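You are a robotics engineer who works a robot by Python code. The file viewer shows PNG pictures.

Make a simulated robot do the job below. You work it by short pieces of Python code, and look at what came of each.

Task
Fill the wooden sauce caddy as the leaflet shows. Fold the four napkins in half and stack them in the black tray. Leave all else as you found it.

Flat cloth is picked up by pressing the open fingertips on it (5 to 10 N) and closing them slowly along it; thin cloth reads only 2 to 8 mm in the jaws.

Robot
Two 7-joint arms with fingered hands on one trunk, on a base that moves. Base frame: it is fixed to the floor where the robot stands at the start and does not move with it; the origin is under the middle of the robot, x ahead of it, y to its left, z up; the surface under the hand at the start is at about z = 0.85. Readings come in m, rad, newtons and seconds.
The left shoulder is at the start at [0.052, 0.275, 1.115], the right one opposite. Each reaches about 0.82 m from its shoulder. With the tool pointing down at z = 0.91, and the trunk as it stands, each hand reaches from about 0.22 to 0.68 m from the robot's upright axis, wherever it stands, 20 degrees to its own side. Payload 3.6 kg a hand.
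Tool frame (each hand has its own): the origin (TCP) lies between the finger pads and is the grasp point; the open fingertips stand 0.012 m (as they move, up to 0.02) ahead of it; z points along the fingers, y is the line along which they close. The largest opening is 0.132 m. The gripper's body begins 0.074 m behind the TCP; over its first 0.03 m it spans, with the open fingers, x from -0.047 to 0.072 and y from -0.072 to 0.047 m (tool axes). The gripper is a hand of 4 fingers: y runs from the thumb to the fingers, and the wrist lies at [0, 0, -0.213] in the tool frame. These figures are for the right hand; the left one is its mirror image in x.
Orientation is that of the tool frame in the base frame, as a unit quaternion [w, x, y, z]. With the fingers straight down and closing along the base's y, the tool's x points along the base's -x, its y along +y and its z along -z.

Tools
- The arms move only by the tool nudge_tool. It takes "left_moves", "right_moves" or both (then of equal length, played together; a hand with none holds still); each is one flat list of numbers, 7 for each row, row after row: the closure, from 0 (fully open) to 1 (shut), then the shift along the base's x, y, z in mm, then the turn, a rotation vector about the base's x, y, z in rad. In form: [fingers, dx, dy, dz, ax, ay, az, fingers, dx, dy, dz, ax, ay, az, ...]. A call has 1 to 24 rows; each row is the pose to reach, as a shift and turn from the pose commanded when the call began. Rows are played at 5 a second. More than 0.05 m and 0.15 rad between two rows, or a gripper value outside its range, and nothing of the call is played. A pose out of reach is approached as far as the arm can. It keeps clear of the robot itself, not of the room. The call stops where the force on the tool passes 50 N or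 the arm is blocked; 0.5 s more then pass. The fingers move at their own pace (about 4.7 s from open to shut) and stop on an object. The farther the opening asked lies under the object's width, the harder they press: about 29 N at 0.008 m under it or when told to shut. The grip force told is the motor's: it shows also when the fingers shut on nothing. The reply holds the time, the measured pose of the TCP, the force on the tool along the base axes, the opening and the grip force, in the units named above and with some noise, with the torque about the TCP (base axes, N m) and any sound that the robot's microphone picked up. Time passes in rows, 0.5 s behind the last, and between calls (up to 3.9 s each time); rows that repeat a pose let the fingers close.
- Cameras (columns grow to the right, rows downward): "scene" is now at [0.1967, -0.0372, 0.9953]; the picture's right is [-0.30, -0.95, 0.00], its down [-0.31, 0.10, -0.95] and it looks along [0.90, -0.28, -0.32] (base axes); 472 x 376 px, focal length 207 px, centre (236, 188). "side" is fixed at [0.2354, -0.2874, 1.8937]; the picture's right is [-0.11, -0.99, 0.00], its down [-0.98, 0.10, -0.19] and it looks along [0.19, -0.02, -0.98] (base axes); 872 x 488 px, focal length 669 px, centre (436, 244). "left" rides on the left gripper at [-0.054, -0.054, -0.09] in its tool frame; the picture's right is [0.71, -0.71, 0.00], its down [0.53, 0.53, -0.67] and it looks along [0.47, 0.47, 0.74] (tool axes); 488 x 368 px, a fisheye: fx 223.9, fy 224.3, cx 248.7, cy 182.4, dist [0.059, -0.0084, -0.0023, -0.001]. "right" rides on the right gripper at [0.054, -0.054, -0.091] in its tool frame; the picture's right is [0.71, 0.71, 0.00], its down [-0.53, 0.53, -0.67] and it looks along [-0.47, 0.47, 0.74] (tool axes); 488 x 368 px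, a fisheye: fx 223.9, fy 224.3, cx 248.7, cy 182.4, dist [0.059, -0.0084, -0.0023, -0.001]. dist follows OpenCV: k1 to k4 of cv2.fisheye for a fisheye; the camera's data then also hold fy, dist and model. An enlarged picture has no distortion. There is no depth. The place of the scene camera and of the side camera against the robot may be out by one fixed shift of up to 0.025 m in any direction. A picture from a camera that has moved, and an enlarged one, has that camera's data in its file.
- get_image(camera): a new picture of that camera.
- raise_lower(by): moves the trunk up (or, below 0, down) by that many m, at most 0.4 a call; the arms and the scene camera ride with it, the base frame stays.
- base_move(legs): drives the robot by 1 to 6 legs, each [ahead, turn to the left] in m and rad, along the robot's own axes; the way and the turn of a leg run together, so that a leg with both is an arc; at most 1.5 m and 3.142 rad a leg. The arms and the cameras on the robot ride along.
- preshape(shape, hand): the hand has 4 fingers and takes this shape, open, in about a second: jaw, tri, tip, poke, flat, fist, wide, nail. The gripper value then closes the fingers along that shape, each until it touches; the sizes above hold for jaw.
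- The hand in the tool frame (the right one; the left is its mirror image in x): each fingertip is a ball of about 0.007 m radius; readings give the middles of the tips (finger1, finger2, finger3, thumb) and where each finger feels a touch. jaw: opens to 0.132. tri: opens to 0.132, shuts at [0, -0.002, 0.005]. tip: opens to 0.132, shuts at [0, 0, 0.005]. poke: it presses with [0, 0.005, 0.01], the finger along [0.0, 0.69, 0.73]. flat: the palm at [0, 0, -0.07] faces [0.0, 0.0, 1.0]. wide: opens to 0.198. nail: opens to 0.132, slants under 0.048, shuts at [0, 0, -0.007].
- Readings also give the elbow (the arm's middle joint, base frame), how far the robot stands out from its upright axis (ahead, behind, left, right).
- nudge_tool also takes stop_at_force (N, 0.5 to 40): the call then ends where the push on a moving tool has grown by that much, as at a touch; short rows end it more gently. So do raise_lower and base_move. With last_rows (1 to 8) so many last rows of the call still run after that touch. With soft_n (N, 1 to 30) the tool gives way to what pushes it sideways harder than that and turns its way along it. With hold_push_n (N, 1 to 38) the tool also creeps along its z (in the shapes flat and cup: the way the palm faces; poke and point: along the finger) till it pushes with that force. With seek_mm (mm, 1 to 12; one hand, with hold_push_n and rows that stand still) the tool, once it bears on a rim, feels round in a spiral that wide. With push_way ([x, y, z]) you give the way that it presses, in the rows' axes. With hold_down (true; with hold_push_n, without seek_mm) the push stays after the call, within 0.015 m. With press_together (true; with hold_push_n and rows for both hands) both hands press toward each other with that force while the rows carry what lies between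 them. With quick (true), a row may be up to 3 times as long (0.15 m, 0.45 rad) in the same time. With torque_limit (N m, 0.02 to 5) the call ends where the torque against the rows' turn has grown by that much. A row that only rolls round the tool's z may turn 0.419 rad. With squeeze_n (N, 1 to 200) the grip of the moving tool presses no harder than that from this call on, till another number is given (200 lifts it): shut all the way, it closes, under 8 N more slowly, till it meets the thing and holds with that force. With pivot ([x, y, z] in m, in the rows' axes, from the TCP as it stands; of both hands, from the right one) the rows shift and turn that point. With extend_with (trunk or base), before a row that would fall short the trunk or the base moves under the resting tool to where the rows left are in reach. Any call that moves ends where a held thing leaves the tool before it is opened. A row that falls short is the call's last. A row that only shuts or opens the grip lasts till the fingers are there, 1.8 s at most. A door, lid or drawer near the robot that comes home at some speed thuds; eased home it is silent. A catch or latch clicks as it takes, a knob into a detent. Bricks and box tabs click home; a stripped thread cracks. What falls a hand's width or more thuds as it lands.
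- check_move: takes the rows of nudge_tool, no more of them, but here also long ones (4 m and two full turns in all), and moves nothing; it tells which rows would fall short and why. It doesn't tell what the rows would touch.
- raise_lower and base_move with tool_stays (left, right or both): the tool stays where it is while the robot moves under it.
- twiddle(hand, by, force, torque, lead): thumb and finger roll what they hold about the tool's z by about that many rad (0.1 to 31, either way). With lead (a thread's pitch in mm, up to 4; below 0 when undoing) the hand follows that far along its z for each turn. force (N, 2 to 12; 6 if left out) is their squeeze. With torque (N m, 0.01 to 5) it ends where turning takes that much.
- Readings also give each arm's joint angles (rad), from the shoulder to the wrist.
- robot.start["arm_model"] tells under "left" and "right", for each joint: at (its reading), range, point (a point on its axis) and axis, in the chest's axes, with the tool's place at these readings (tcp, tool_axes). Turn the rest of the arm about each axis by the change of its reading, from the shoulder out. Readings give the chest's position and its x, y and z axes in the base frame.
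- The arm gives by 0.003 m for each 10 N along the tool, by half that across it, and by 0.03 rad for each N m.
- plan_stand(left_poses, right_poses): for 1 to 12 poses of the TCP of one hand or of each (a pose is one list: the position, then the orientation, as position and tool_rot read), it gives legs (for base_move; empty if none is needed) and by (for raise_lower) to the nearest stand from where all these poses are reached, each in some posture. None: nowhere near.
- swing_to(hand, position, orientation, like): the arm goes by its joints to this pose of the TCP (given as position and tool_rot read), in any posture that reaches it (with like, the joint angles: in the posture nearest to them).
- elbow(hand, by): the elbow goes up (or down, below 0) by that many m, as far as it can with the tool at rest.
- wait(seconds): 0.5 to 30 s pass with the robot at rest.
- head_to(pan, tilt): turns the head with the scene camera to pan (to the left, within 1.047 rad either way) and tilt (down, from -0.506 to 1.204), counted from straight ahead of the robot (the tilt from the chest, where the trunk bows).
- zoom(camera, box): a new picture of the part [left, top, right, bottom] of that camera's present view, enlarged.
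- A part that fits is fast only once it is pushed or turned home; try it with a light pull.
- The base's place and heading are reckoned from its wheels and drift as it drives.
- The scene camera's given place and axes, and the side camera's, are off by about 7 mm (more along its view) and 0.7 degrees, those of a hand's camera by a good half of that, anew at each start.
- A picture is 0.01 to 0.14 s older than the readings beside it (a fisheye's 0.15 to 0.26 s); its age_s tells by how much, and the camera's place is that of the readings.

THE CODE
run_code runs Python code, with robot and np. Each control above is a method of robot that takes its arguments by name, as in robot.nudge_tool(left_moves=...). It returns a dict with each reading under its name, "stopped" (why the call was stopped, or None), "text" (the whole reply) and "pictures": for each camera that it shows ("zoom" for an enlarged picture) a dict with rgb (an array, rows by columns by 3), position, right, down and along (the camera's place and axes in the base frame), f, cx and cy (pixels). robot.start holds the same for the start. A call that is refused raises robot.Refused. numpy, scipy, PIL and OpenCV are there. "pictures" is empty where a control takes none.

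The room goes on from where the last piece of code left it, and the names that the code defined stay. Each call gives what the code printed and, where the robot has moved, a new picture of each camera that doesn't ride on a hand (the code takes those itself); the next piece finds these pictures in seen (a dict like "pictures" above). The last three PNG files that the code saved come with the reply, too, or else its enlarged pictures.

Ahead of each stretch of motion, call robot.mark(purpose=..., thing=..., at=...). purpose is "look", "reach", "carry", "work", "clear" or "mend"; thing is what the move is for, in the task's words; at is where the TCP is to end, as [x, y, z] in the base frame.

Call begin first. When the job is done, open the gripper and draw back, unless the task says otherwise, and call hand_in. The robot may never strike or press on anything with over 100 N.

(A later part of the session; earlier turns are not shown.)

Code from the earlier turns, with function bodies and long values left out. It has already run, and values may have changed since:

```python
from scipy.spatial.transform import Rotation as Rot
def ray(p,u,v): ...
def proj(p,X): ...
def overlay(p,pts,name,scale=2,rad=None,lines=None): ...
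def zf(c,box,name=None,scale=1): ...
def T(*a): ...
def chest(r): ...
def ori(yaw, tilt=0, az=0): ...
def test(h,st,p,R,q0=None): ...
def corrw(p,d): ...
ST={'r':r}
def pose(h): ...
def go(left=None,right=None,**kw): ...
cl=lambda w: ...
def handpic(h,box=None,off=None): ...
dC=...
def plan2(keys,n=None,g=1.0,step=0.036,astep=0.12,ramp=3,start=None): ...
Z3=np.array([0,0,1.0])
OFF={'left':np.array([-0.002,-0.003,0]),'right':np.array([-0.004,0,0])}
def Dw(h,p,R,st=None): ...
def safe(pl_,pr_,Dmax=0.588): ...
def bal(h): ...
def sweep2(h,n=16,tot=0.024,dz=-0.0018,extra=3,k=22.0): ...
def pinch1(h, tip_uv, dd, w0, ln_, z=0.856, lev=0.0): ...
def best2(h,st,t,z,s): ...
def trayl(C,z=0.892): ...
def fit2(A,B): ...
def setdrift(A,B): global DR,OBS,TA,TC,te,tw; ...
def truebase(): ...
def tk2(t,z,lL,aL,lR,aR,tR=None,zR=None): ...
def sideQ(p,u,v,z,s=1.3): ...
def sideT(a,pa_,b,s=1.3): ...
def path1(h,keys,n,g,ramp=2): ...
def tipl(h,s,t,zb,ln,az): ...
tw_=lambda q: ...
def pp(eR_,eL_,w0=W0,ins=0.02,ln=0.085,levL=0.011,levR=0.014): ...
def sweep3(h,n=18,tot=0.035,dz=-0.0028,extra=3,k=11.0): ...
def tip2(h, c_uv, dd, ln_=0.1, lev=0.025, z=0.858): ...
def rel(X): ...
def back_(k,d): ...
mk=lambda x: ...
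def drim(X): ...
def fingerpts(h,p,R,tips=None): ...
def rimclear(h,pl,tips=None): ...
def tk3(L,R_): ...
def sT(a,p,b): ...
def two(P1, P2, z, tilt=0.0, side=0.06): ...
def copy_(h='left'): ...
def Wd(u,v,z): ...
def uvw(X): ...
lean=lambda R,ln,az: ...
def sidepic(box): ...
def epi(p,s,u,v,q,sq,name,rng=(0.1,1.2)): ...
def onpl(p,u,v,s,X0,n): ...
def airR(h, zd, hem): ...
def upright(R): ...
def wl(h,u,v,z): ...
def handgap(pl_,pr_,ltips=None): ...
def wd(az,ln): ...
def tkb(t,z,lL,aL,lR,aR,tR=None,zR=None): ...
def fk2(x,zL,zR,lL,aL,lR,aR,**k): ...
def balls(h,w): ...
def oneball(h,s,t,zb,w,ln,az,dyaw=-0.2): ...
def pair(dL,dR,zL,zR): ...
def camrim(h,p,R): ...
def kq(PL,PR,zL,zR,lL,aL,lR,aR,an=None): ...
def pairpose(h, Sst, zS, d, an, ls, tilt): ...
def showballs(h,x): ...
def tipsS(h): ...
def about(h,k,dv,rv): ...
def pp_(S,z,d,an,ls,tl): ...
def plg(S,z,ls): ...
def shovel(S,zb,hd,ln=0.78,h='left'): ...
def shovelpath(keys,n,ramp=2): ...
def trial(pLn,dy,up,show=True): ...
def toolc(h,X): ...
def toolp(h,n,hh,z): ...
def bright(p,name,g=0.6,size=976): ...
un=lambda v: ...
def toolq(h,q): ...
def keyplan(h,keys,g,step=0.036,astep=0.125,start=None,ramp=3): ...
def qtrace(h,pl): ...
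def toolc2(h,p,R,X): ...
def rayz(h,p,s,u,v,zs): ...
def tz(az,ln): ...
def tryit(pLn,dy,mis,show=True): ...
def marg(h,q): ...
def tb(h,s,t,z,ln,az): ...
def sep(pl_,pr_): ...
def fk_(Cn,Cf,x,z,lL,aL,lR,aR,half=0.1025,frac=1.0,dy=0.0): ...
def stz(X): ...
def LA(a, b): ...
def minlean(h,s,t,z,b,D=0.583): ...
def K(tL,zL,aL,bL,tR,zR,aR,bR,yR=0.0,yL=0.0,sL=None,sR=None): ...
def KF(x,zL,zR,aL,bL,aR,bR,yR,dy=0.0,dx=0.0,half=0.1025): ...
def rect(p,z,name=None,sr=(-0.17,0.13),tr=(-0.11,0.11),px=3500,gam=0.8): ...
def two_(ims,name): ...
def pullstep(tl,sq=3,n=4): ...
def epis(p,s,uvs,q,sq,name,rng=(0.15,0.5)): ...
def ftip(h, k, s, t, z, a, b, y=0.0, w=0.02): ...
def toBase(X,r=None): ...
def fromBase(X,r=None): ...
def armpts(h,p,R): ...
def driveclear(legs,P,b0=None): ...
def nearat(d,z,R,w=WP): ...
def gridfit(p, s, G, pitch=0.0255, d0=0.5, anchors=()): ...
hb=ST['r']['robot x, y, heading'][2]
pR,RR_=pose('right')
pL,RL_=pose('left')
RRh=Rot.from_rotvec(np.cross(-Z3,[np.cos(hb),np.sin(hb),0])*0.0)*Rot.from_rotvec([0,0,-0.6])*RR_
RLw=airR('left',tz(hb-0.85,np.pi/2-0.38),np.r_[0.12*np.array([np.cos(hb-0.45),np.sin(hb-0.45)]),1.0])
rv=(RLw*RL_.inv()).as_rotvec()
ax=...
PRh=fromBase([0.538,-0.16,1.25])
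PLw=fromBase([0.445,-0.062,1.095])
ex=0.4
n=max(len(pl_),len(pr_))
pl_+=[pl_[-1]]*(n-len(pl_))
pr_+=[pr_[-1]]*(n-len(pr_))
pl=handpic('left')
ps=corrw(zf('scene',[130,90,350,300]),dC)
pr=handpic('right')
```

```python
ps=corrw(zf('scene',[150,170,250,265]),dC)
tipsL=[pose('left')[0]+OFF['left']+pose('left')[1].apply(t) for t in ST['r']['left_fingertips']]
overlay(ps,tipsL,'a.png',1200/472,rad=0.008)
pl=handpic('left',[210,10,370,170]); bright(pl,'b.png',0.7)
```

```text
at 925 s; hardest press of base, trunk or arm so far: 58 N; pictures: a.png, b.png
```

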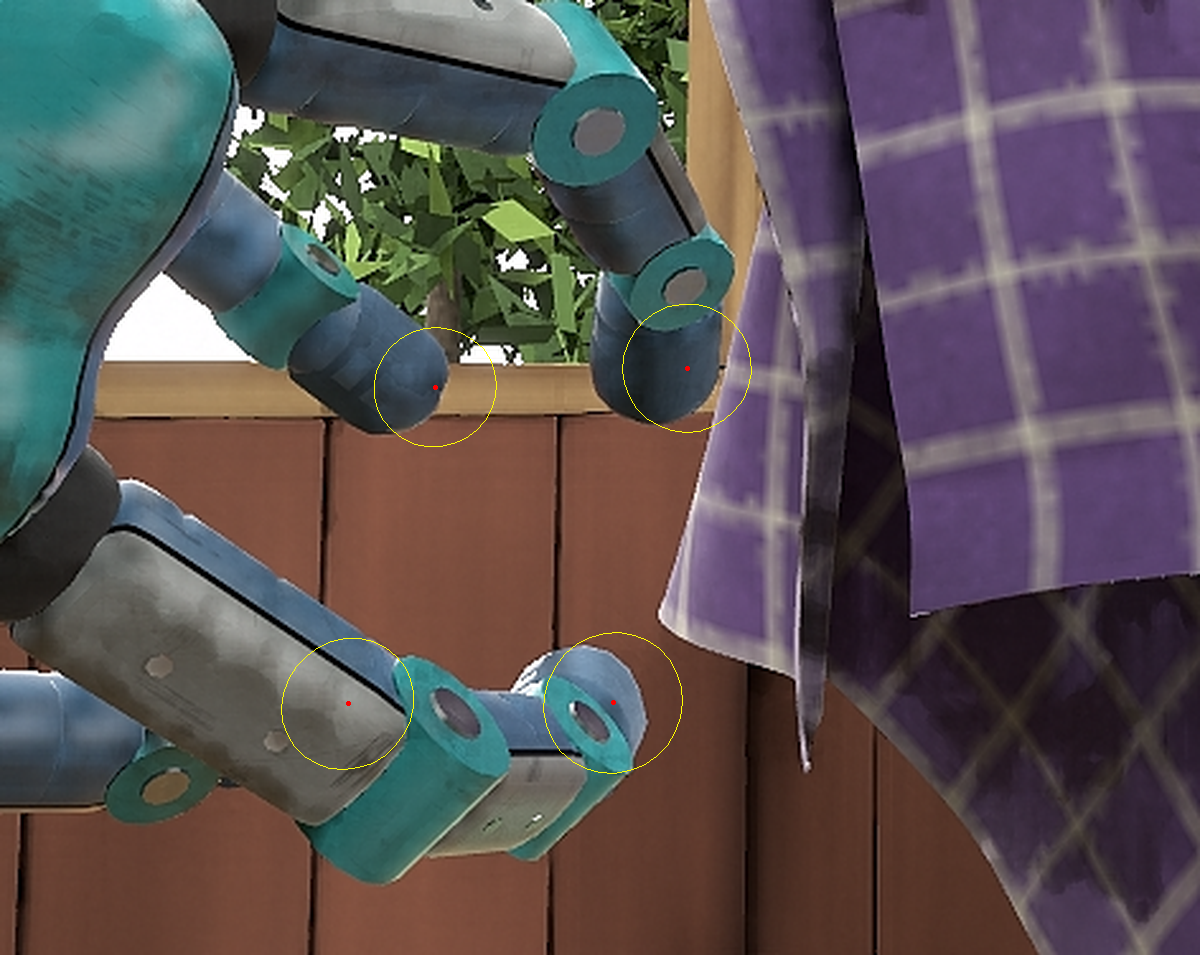

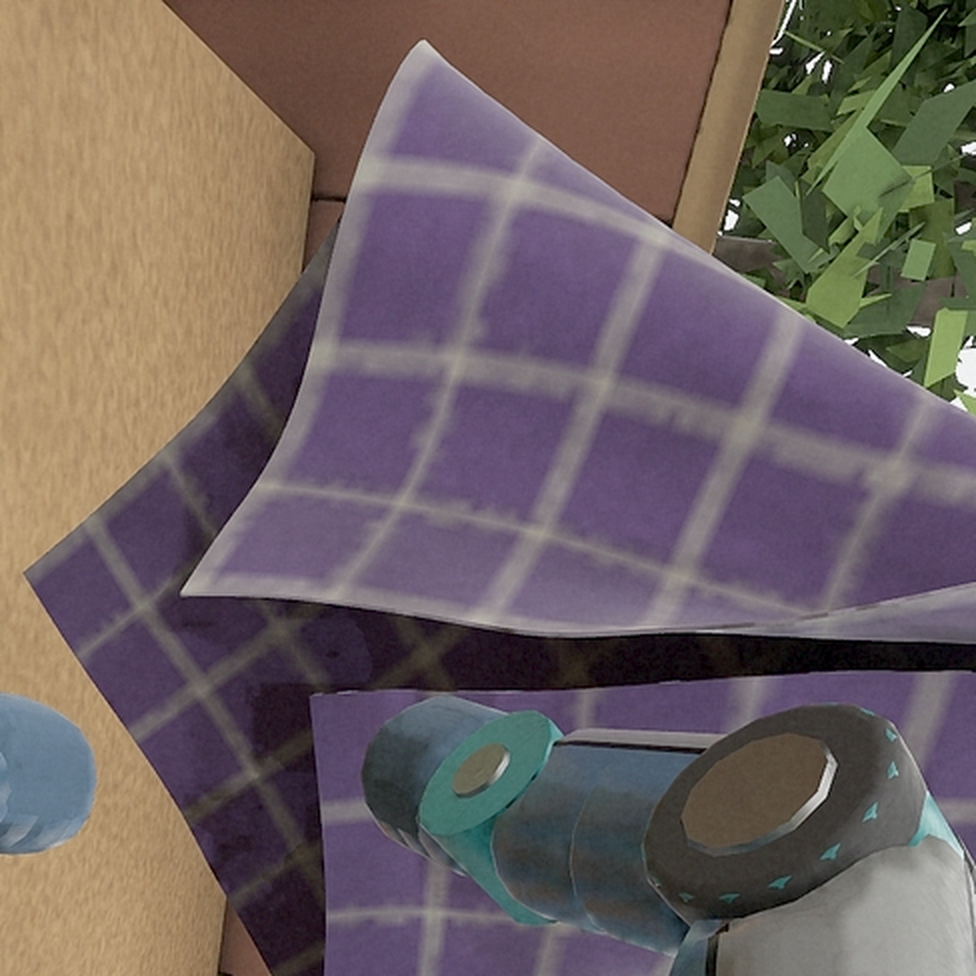

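```python
s12s=1200/472
dC2=np.r_[np.array(ps['right'])*0.0047+np.array(ps['down'])*0.0008,0,0,0]
ps=corrw(ps,dC2); print([ (proj(ps,t)*s12s).round() for t in tipsL])
Bc,e=T((pl,2,182,595),(ps,s12s,807,771)); print('B',Bc.round(4),e,toolc('left',Bc))
H1,e=T((pl,2,335,602),(ps,s12s,803,570)); print('hem1?',H1.round(4),e,np.linalg.norm(H1-Bc),toolc('left',H1))
H2,e=T((pl,2,485,628),(ps,s12s,803,385)); print('hem2?',H2.round(4),e,np.linalg.norm(H2-Bc),toolc('left',H2))
H3,e=T((pl,2,655,632),(ps,s12s,785,265)); print('hem3?',H3.round(4),e,np.linalg.norm(H3-Bc),toolc('left',H3))
S1,e=T((pl,2,255,483),(ps,s12s,822,715)); print('side1?',S1.round(4),e,np.linalg.norm(S1-Bc),toolc('left',S1))
S3,e=T((pl,2,357,175),(ps,s12s,775,672)); print('side3?',S3.round(4),e,np.linalg.norm(S3-Bc),toolc('left',S3))
G1,e=T((pl,2,408,500),(ps,s12s,830,525)); print('G11?',G1.round(4),e,np.linalg.norm(G1-Bc),toolc('left',G1))
C2,e=T((pl,2,312,694),(ps,s12s,911,617)); print('other corner',C2.round(4),e,toolc('left',C2))
C21,e=T((pl,2,432,692),(ps,s12s,905,462)); print('other hem1',C21.round(4),e,toolc('left',C21))
C22,e=T((pl,2,322,810),(ps,s12s,1045,588)); print('other side1',C22.round(4),e,toolc('left',C22))
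epis(pl,2,[(335,602),(485,628),(655,632),(255,483),(310,358),(408,500)],ps,s12s,'a.png',(0.1,0.3))
```

```text
[array([311., 697.]), array([573., 696.]), array([650., 362.]), array([401., 381.])]
B [0.375  0.66   1.0499] [0.4 0.4] [0.009 0.008 0.102]
hem1? [0.3764 0.663  1.08  ] [1.3 1.3] 0.03031077067247656 [ 0.01  -0.021  0.092]
hem2? [0.3759 0.6631 1.1084] [3.2 3.2] 0.058591113235655294 [ 0.009 -0.047  0.081]
hem3? [0.3764 0.6672 1.1316] [0. 0.] 0.08206179554193592 [ 0.012 -0.069  0.073]
side1? [0.3983 0.6768 1.0541] [0.2 0.2] 0.029058331962435603 [ 0.022 -0.006  0.123]
side3? [0.4424 0.7269 1.0534] [0.8 0.8] 0.09503722765309452 [ 0.066 -0.025  0.17 ]
G11? [0.4002 0.6774 1.0852] [1.6 1.6] 0.04682977919946833 [ 0.021 -0.035  0.114]
other corner [0.3826 0.6448 1.0747] [0.4 0.4] [-0.008 -0.016  0.098]
other hem1 [0.3855 0.6487 1.0981] [0.8 0.8] [-0.006 -0.039  0.092]
other side1 [0.3859 0.621  1.0799] [0.1 0.1] [-0.033 -0.02   0.096]
at 925 s; hardest press of base, trunk or arm so far: 58 N; pictures: a.png
```

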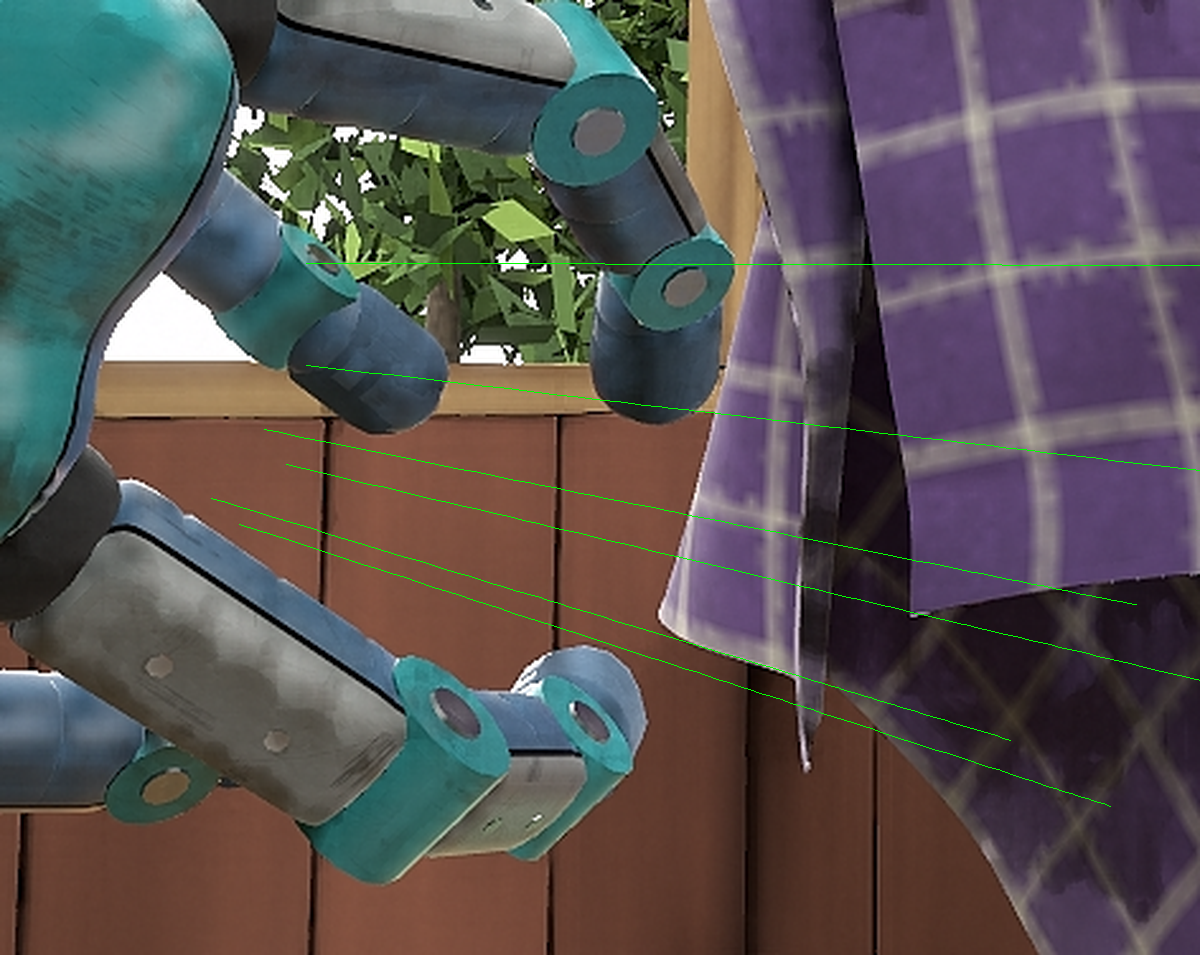

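```python
hem=un([0.03,0.07,1.0]); side=un([0.80,0.58,0.10])
Bt=Bc+0.017*(hem+side)
for dn in(0.38,0.3,0.22):
    R=airR('left',tz(0.12,np.pi/2-dn),hem); q,e,er=test('left',chest(ST['r']),Bt,R,np.array(ST['r']['left_joint angles'])); print(dn,q.round(2),round(e,3),round(er,3),round(R.apply([0,0,1])@hem,2))
RLg=airR('left',tz(0.12,np.pi/2-0.25),hem); WL=0.036
P1=Bt-0.042*side-RLg.apply([0,0,0.003])-OFF['left']
pl_=keyplan('left',[(P1,RLg)],cl(WL),step=0.016); print(len(pl_),qtrace('left',pl_)[-1].round(2))
if safe(pl_,None):
    robot.mark(purpose='reach',thing='purple napkin',at=list(map(float,Bt)))
    r=go(pl_,None)
    ps=corrw(corrw(zf('scene',[165,180,265,275]),dC),dC2)
    tipsL=[pose('left')[0]+OFF['left']+pose('left')[1].apply(t) for t in ST['r']['left_fingertips']]
    overlay(ps,tipsL,'a.png',1200/472,rad=0.008)
    pl=handpic('left',[170,50,350,230]); bright(pl,'b.png',0.7)
```

```text
0.38 [ 1.64  0.48 -1.52  1.71 -2.78  0.67  2.35] 0.0 0.0 -0.33
0.3 [ 1.3   0.41 -1.18  1.72 -2.81  0.76  1.96] 0.003 0.019 -0.26
0.22 [ 0.97  0.22 -0.84  1.72 -2.81  0.81  1.49] 0.01 0.065 -0.18
8 [ 0.82  0.15 -0.75  1.89 -2.81  0.97  1.33  0.01  0.08]
left Dmax 0.396 q2min 0.15 clear [0.565 0.559 0.676 0.592] g 0.73 0.73
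left hand would fall short: row 7, 8 (row 7: joint 5 at its end (1 is at the shoulder); short by 0.005 m and 0.017 rad; another posture of the arm reaches the last pose; with extend_with the robot looks for a place from which the rows are in reach)
at 925 s; hardest press of base, trunk or arm so far: 58 N; pictures: scene, side
```

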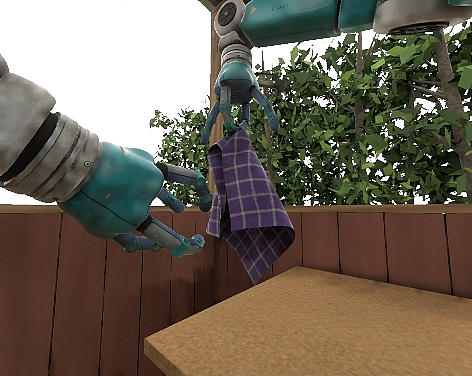

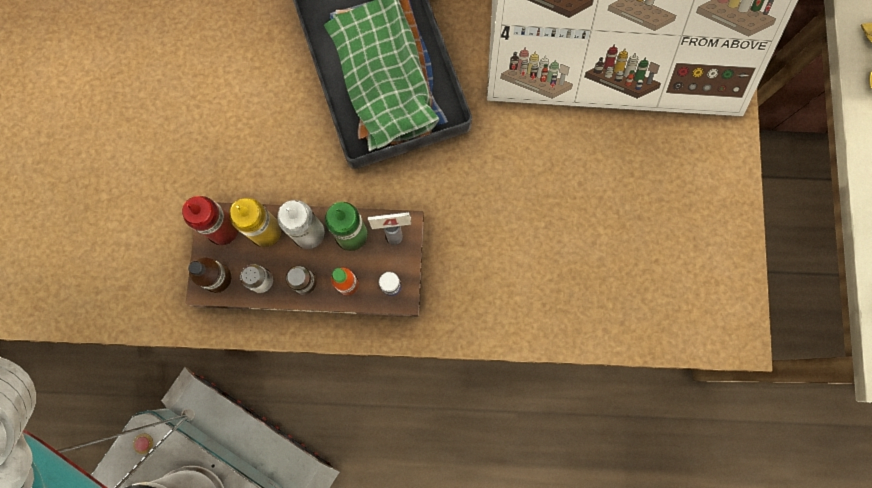

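```python
RLg=airR('left',tz(0.12,np.pi/2-0.35),hem)
P1=Bt-0.042*side-RLg.apply([0,0,0.003])-OFF['left']
pl_=keyplan('left',[(P1,RLg)],cl(WL),step=0.016); print(len(pl_),qtrace('left',pl_)[-1].round(2))
if safe(pl_,None):
    robot.mark(purpose='reach',thing='purple napkin',at=list(map(float,Bt)))
    r=go(pl_,None)
    ps=corrw(corrw(zf('scene',[165,180,265,275]),dC),dC2)
    tipsL=[pose('left')[0]+OFF['left']+pose('left')[1].apply(t) for t in ST['r']['left_fingertips']]
    overlay(ps,tipsL,'a.png',1200/472,rad=0.008)
    pl=handpic('left',[170,50,350,230]); bright(pl,'b.png',0.7)
```

```text
8 [ 1.34  0.48 -1.24  1.89 -2.81  0.88  2.05  0.    0.  ]
left Dmax 0.399 q2min 0.48 clear [0.567 0.559 0.677 0.594] g 0.73 0.73
every row is in reach
left t 927.5 pos [0.3541, 0.6493, 1.0641] zdir [ 0.932  0.108 -0.345] yaw 2.968 F [-0.6, -0.1, -0.1] w 0.0357 grip 0.1 q [1.527, 0.529, -1.436, 1.899, -2.864, 0.813, 2.323]
left joints allow a turn about the tool's z of: [5.236, -1.92]
hardest press of base, trunk or arm so far: 58 N
stops so far: 2
at 928 s; hardest press of base, trunk or arm so far: 58 N; pictures: scene, side, a.png, b.png
```

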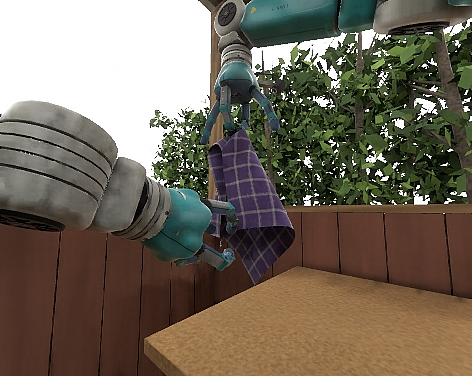

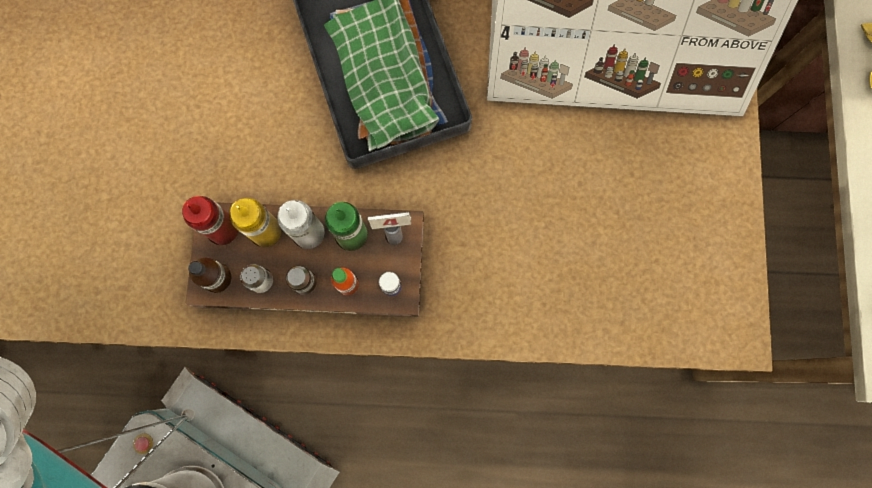

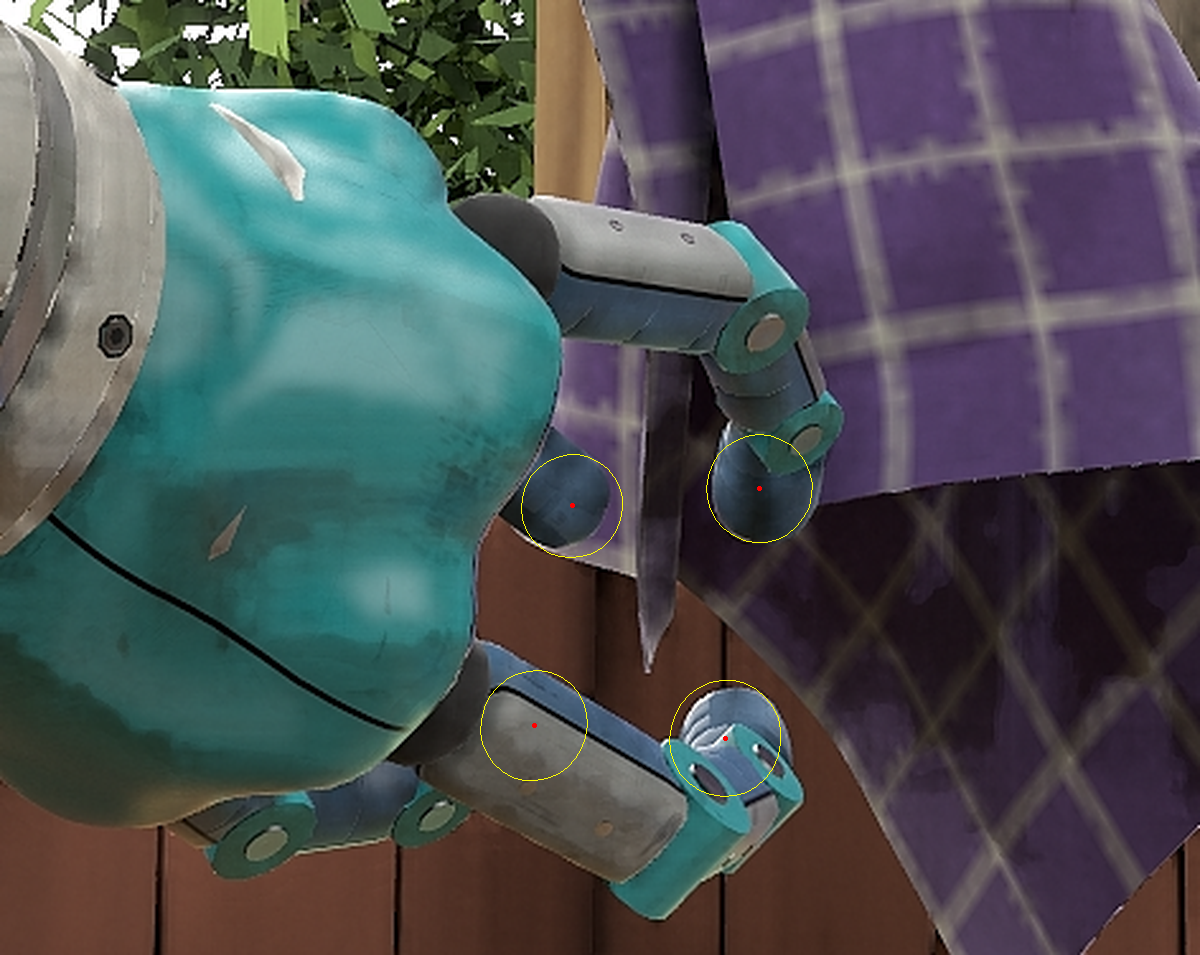

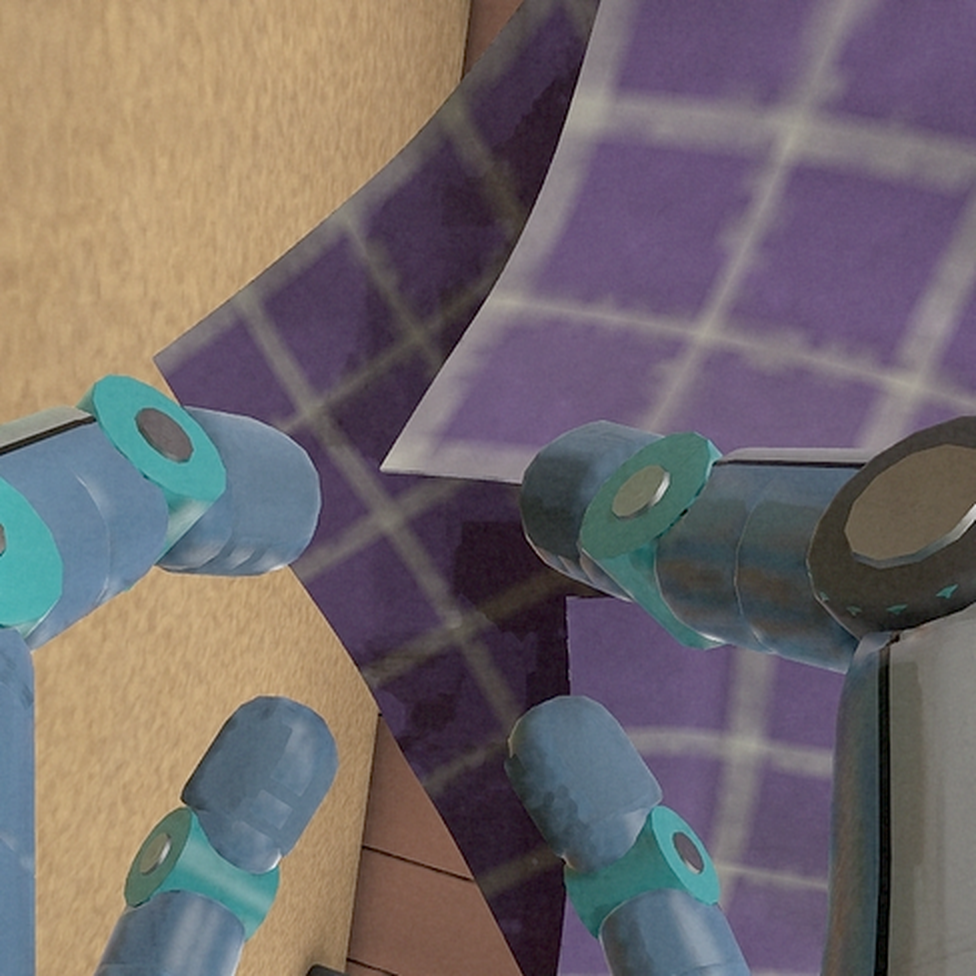

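```python
Bc2,e=T((pl,2,380,470),(ps,s12s,648,673)); print('B',Bc2.round(4),e,toolc('left',Bc2))
S1,e=T((pl,2,487,295),(ps,s12s,670,615)); print('side1',S1.round(4),e,np.linalg.norm(S1-Bc2),toolc('left',S1))
G1,e=T((pl,2,705,338),(ps,s12s,688,445)); print('G11',G1.round(4),e,np.linalg.norm(G1-Bc2),np.linalg.norm(G1-S1),toolc('left',G1))
C2,e=T((pl,2,567,598),(ps,s12s,757,513)); print('other',C2.round(4),e,toolc('left',C2))
print(Bc,Bt)
```

```text
B [0.3732 0.6599 1.0504] [1. 1.] [0.011 0.004 0.026]
side1 [0.3975 0.6762 1.0546] [0.6 0.6] 0.02953660294604869 [ 0.024 -0.01   0.049]
G11 [0.4011 0.6755 1.0832] [0.1 0.1] 0.04575690793157641 0.028753282824933675 [ 0.021 -0.037  0.042]
other [0.3823 0.6452 1.0752] [0.3 0.3] [-0.006 -0.02   0.024]
[0.375  0.66   1.0499] [0.3892 0.6711 1.0685]
at 928 s; hardest press of base, trunk or arm so far: 58 N; pictures: none, as the robot has not moved
```

```python
Bt=(Bc+Bc2)/2+0.0175*(hem+side)
nL=un(toolp('left',1,0,0)-toolp('left',0,0,0)); print(nL)
PLg=Bt-RLg.apply([0,0,0.003])-OFF['left']
pl_=keyplan('left',[(PLg-0.022*side+nL*0.004,RLg),(PLg+nL*0.003,RLg)],cl(WL),step=0.009); print(len(pl_),qtrace('left',pl_)[-1].round(2))
if safe(pl_,None):
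    robot.mark(purpose='reach',thing='purple napkin',at=list(map(float,PLg)))
    r=go(pl_,None)
    ps=corrw(corrw(zf('scene',[175,180,275,275]),dC),dC2); bright(ps,'a.png',0.6,1200)
    pl=handpic('left',[170,50,350,230]); bright(pl,'b.png',0.7)
```

```text
[-0.14    0.9877 -0.069 ]
8 [ 1.44  0.46 -1.3   1.71 -2.76  0.73  2.07  0.    0.  ]
left Dmax 0.437 q2min 0.46 clear [0.568 0.561 0.679 0.596] g 0.73 0.73
every row is in reach
left t 929.8 pos [0.3876, 0.6769, 1.0711] zdir [ 0.933  0.109 -0.342] yaw 2.97 F [-0.3, -0.2, -0.1] w 0.0357 grip 0.0 q [1.573, 0.494, -1.445, 1.721, -2.789, 0.679, 2.272]
left joints allow a turn about the tool's z of: [5.411, -2.094]
hardest press of base, trunk or arm so far: 58 N
stops so far: 2
at 930 s; hardest press of base, trunk or arm so far: 58 N; pictures: scene, side, a.png, b.png
```

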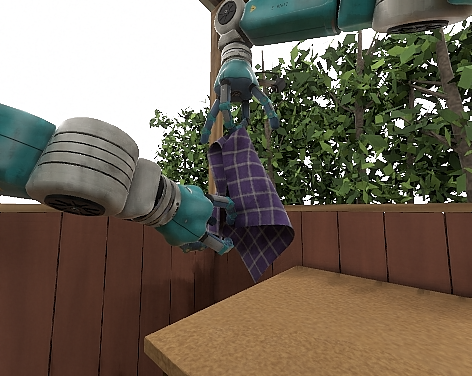

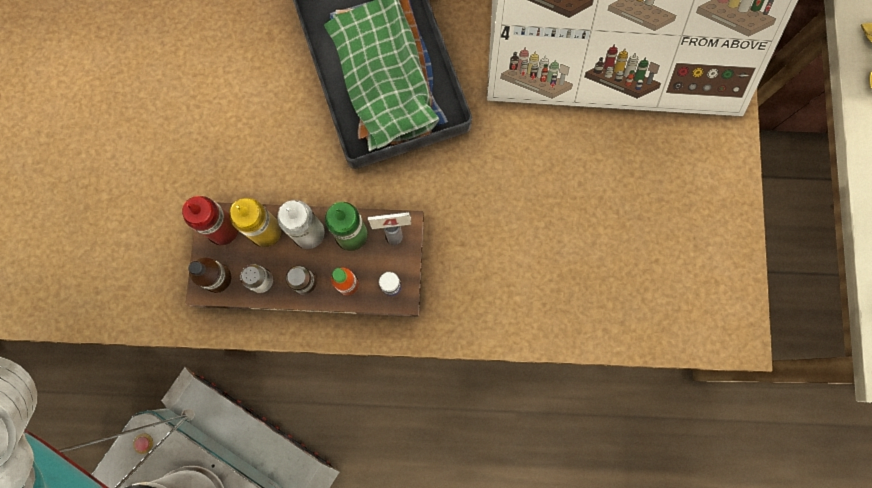

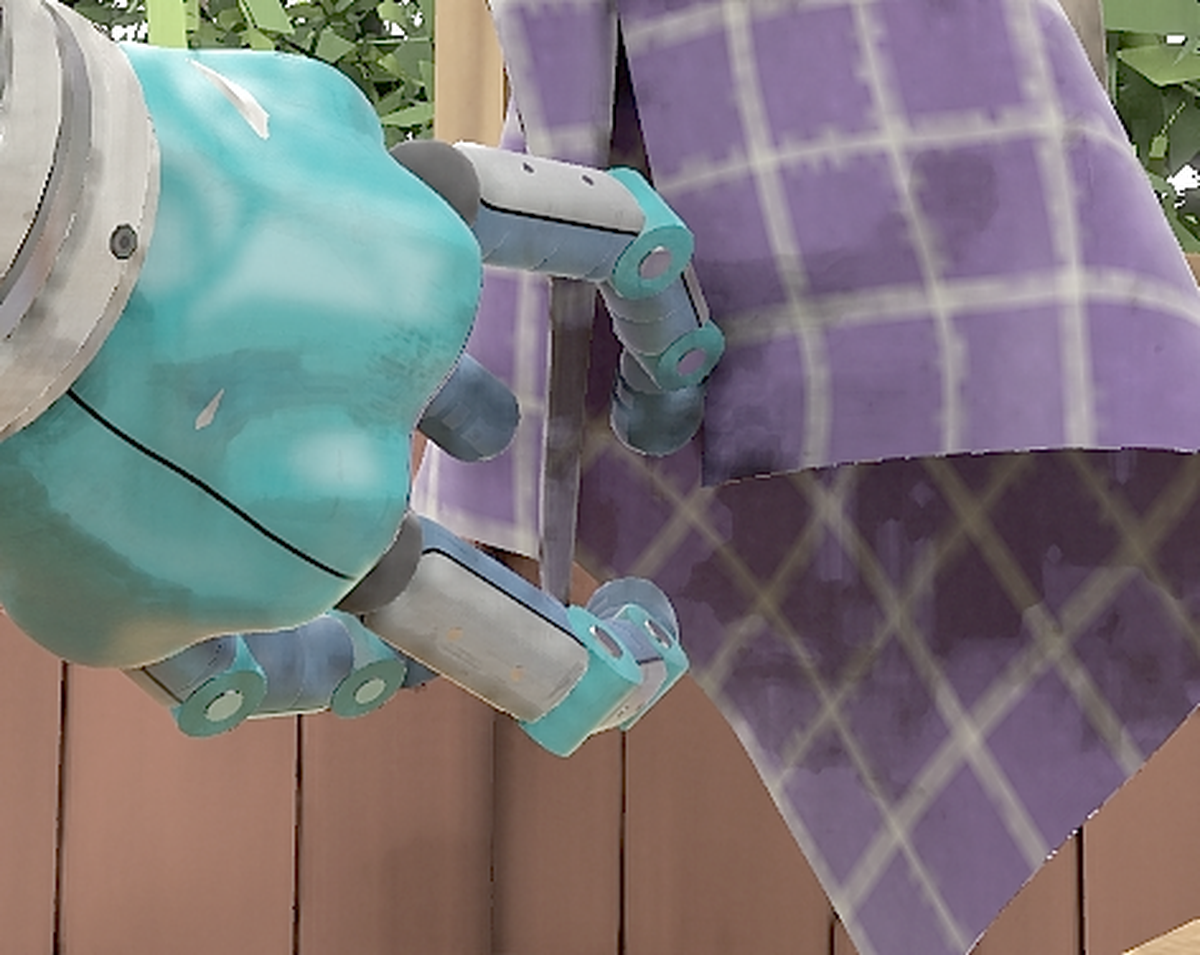

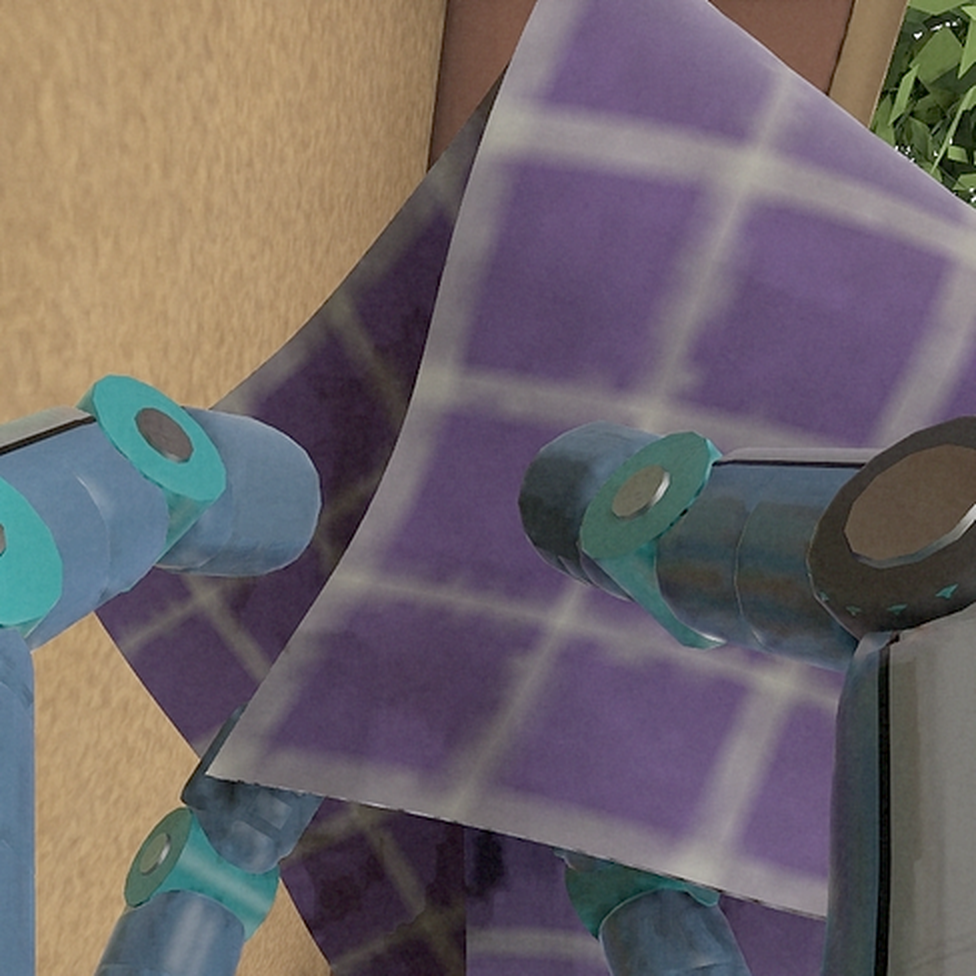

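```python
pL,RL_=pose('left'); bc=pL+OFF['left']+RL_.apply([0,0,0.004]); print(proj(pl,bc)*2)
nf=un(np.cross(hem,side))
def onplane(p,u,v,X0,n):
    o,d=ray(p,u,v); return o+d*((X0-o)@n)/(d@n)
c_=onplane(pl,205/2,777/2,Bc2,nf); s_=onplane(pl,332/2,572/2,Bc2,nf); h_=onplane(pl,445/2,822/2,Bc2,nf)
e_s=un(s_-c_); e_h=un(h_-c_); M=np.linalg.lstsq(np.array([e_s,e_h,nf]).T,bc-c_,rcond=None)[0]; print('along side, along hem, off plane',M.round(4),np.linalg.norm(s_-c_),np.linalg.norm(h_-c_),e_s@e_h)
adj=(0.018-M[1])*e_h+(0.018-M[0])*e_s-0.5*M[2]*nf; print(adj)
PLg2=pL+np.clip(adj,-0.004,0.004)
r=go([(1.0,pL+(PLg2-pL)*min(1,(k+1)/3),RLg) for k in range(9)],None,squeeze_n=25); print(r['left_fingertips'])
ps=corrw(corrw(zf('scene',[175,180,275,275]),dC),dC2); bright(ps,'a.png',0.6,1200)
pl=handpic('left',[170,50,350,230]); bright(pl,'b.png',0.7)
```

```text
[412.8419 657.8991]
along side, along hem, off plane [0.0181 0.0153 0.0016] 0.0284995334083587 0.027555859535283108 0.2651301479515868
[ 0.0006 -0.0004  0.0027]
left t 931.8 pos [0.3875, 0.6762, 1.0731] zdir [ 0.932  0.116 -0.343] yaw 2.974 F [-0.4, -0.5, 0.1] w 0.0 grip 25.4 q [1.576, 0.492, -1.442, 1.723, -2.787, 0.693, 2.269]
left joints allow a turn about the tool's z of: [5.411, -2.094]
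hardest press of base, trunk or arm so far: 58 N
stops so far: 2
[[-0.0064, -0.0001, 0.0104], [0.0008, 0.0066, 0.0102], [0.0077, -0.0001, 0.0086], [0.0006, -0.0058, 0.006]]
at 933 s; hardest press of base, trunk or arm so far: 58 N; pictures: scene, side, a.png, b.png
```

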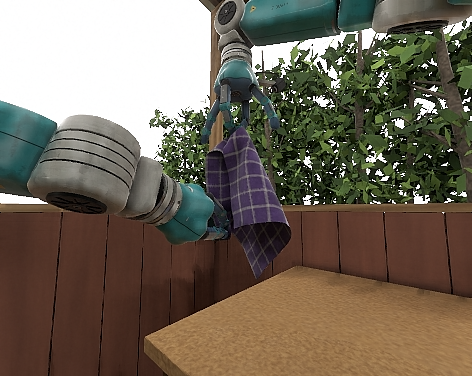

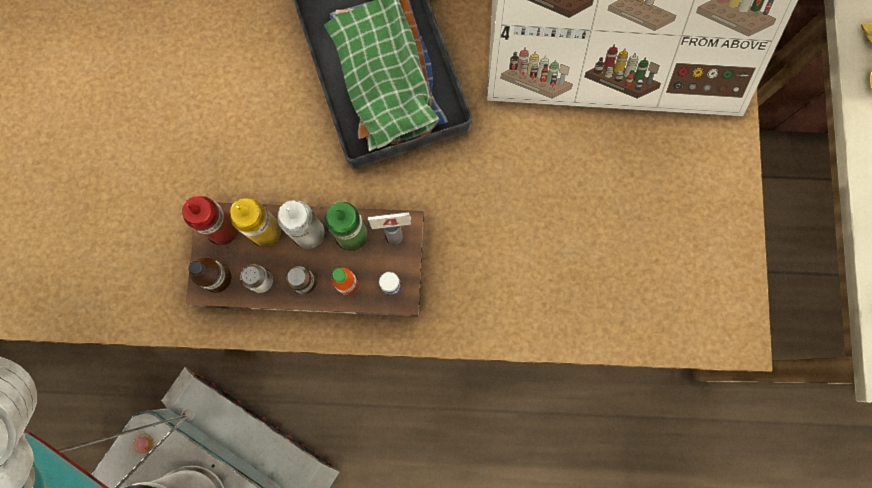

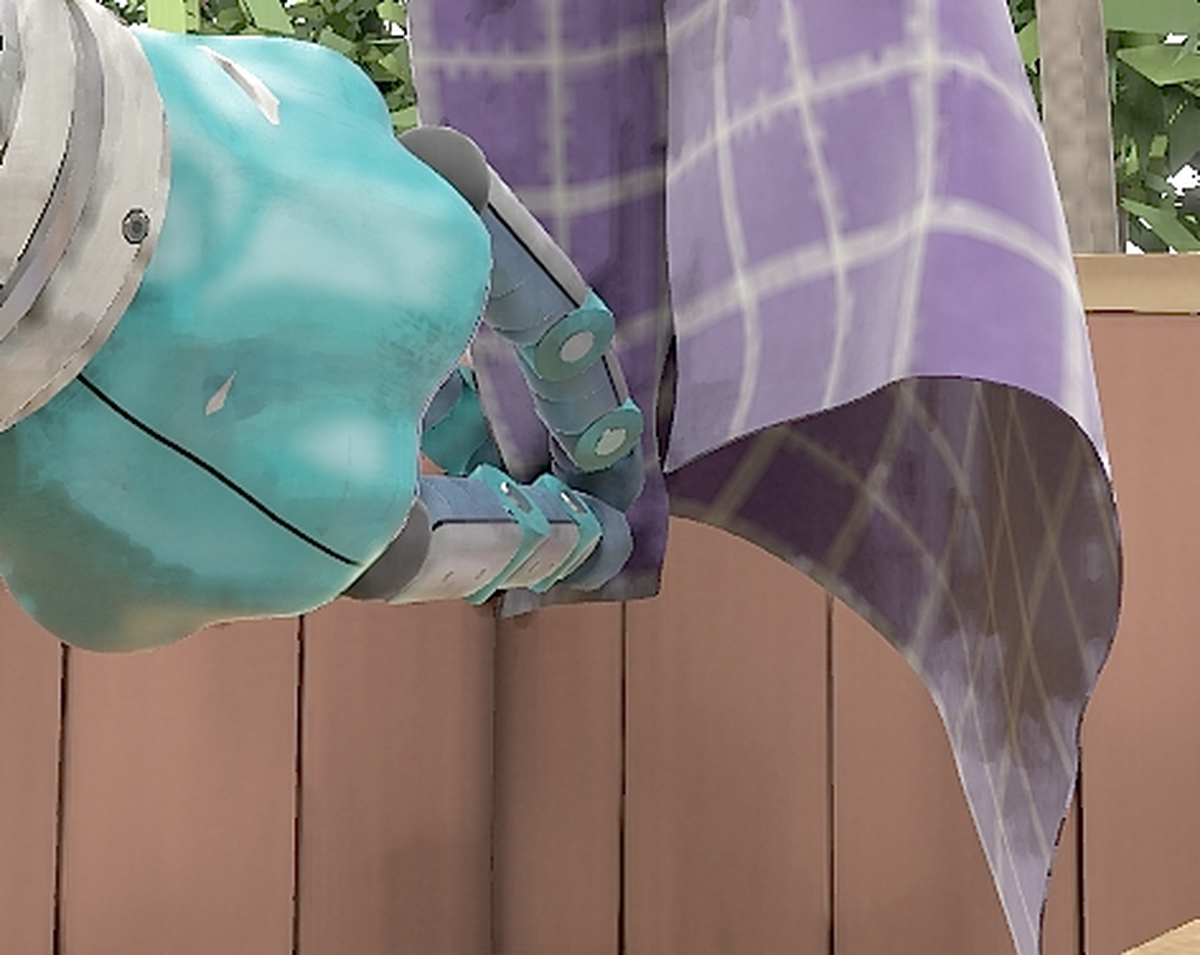

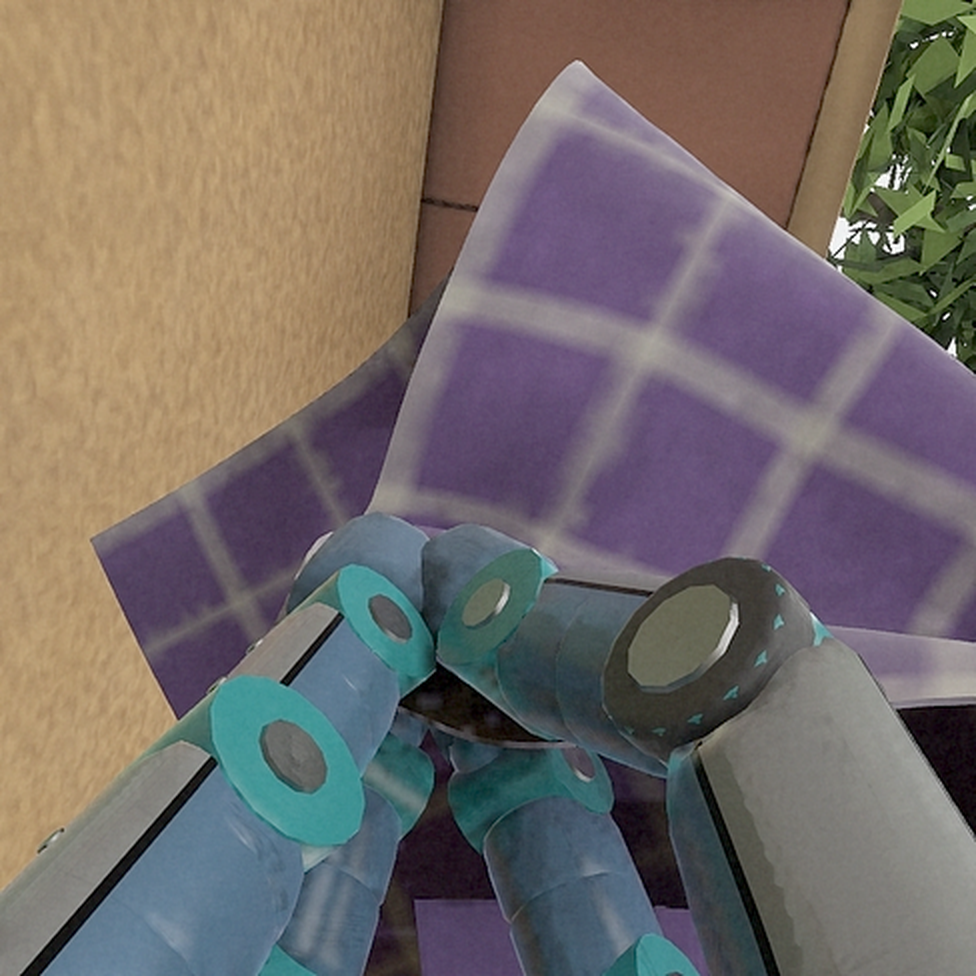

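```python
hb=ST['r']['robot x, y, heading'][2]
pR,RR_=pose('right'); pL,RL_=pose('left'); print(toBase(pL),toBase(pR),np.linalg.norm(pL-pR))
PLc=fromBase([0.465,0.055,1.295]); RLc=airR('left',tz(hb+1.0,0.33),[np.cos(hb-1.75),np.sin(hb-1.75),0.3])
PRc=fromBase([0.45,-0.105,1.32]); RRc=ori(1.66+0.35,0.25,hb+0.2)
rv=(RLc*RL_.inv()).as_rotvec(); rvr=(RRc*RR_.inv()).as_rotvec(); print(np.linalg.norm(rv))
for ex in(0,0.25,0.45):
    k1=(fromBase([0.505,-0.055,1.135]),Rot.from_rotvec(ax*ex)*Rot.from_rotvec(0.27*rv)*RL_,pR+0.25*(PRc-pR),Rot.from_rotvec(0.27*rvr)*RR_)
    k2=(fromBase([0.485,0.015,1.22]),Rot.from_rotvec(ax*ex*0.6)*Rot.from_rotvec(0.65*rv)*RL_,pR+0.65*(PRc-pR),Rot.from_rotvec(0.65*rvr)*RR_)
    a_,b_=[ [(1.0,p,R) for _,p,R in x] for x in plan2([k1,k2,(PLc,RLc,PRc,RRc)],step=0.028,astep=0.135)]
    Q=qtrace('left',a_); print(ex,len(a_),Q[:,5].min().round(2),np.abs(np.diff(Q[:,:7],axis=0)).max().round(2),Q[:,1].min().round(2),Q[:,7:].max(0).round(3),Q[-1,:7].round(2),sep(a_,b_).max(),sep(a_,b_).min(),handgap(a_,b_).min())
print(qtrace('right',b_)[-1].round(2),Dw('left',PLc,RLc),Dw('right',PRc,RRc),handgap(a_,b_))
```

```text
[ 0.5293 -0.1258  1.0731] [ 0.5385 -0.1603  1.2499] 0.18037749305276427
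1.691731051117226
0 16 0.42 0.43 0.43 [0.    0.001] [ 2.41  0.43 -1.72  0.95 -1.    1.87 -0.  ] 0.171 0.152 -0.0
0.25 17 0.72 0.25 0.44 [0.    0.001] [ 2.33  0.44 -1.55  0.95 -1.14  1.95  0.04] 0.171 0.152 -0.0
0.45 18 0.73 0.22 0.44 [0.    0.001] [ 2.32  0.44 -1.53  0.95 -1.16  1.96  0.05] 0.172 0.152 -0.0
[ 2.26  0.83 -1.38  1.33 -1.08  1.75  1.59  0.    0.  ] 0.5620670126864011 0.5114091661057718 [ 0.117  0.112  0.105  0.097  0.085  0.074  0.068  0.066  0.065  0.058  0.053  0.047  0.042  0.032  0.02   0.01   0.003 -0.   ]
at 933 s; hardest press of base, trunk or arm so far: 58 N; pictures: none, as the robot has not moved
```

```python
PLc=fromBase([0.465,0.058,1.295]); RLc=airR('left',tz(hb+0.35,0.3),[np.cos(hb-1.75),np.sin(hb-1.75),0.1])
PRc=fromBase([0.45,-0.108,1.32]); RRc=ori(1.66+0.35,0.3,hb+0.7)
rv=(RLc*RL_.inv()).as_rotvec(); rvr=(RRc*RR_.inv()).as_rotvec(); ex=0.25
k1=(fromBase([0.505,-0.055,1.135]),Rot.from_rotvec(ax*ex)*Rot.from_rotvec(0.27*rv)*RL_,pR+0.25*(PRc-pR),Rot.from_rotvec(0.27*rvr)*RR_)
k2=(fromBase([0.485,0.015,1.22]),Rot.from_rotvec(ax*ex*0.6)*Rot.from_rotvec(0.65*rv)*RL_,pR+0.65*(PRc-pR),Rot.from_rotvec(0.65*rvr)*RR_)
pl_,pr_=plan2([k1,k2,(PLc,RLc,PRc,RRc)],step=0.028,astep=0.12)
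Q=qtrace('left',pl_); print(len(pl_),Q[:,5].min().round(2),Q[-1].round(2),sep(pl_,pr_),handgap(pl_,pr_).min())
if handgap(pl_,pr_).min()>0.02 and safe(pl_,pr_):
    robot.mark(purpose='carry',thing='purple napkin',at=list(map(float,PLc)))
    r=go(pl_,pr_)
    r=robot.head_to(pan=-0.05,tilt=-0.1); ST['r']=r
    ps=corrw(corrw(zf('scene',[100,0,380,260]),dC),dC2); bright(ps,'a.png',0.6,1200)
    pl=handpic('left'); bright(pl,'b.png',0.7)
```

```text
17 0.72 [ 2.32  0.61 -1.5   1.21 -1.13  1.75  0.15  0.    0.  ] [0.171 0.167 0.162 0.157 0.154 0.153 0.152 0.152 0.153 0.154 0.155 0.156 0.158 0.16  0.162 0.163 0.164] 0.045
left Dmax 0.53 q2min 0.51 clear [0.59  0.585 0.7   0.61 ] g 1.0 1.0
right Dmax 0.573 q2min 0.66 clear [0.643 0.621 0.631 0.417] g 1.0 1.0
every row is in reach
left t 940.8 pos [0.2008, 0.7285, 1.2957] zdir [ 0.078  0.287 -0.955] yaw 1.598 F [-0.2, -0.1, 0.1] w 0.0 grip 25.3 q [2.299, 0.613, -1.464, 1.208, -1.161, 1.765, 0.152]
right t 940.8 pos [0.3276, 0.6209, 1.3203] zdir [-0.032  0.295 -0.955] yaw 1.989 F [0.1, -0.5, -0.5] w 0.0086 grip 25.0 q [2.203, 0.908, -1.323, 1.386, -1.037, 1.667, 1.602]
left joints allow a turn about the tool's z of: [3.142, -3.316]
right joints allow a turn about the tool's z of: [1.92, -4.712]
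hardest press of base, trunk or arm so far: 58 N
stops so far: 2
at 942 s; hardest press of base, trunk or arm so far: 58 N; pictures: scene, side, a.png, b.png
```

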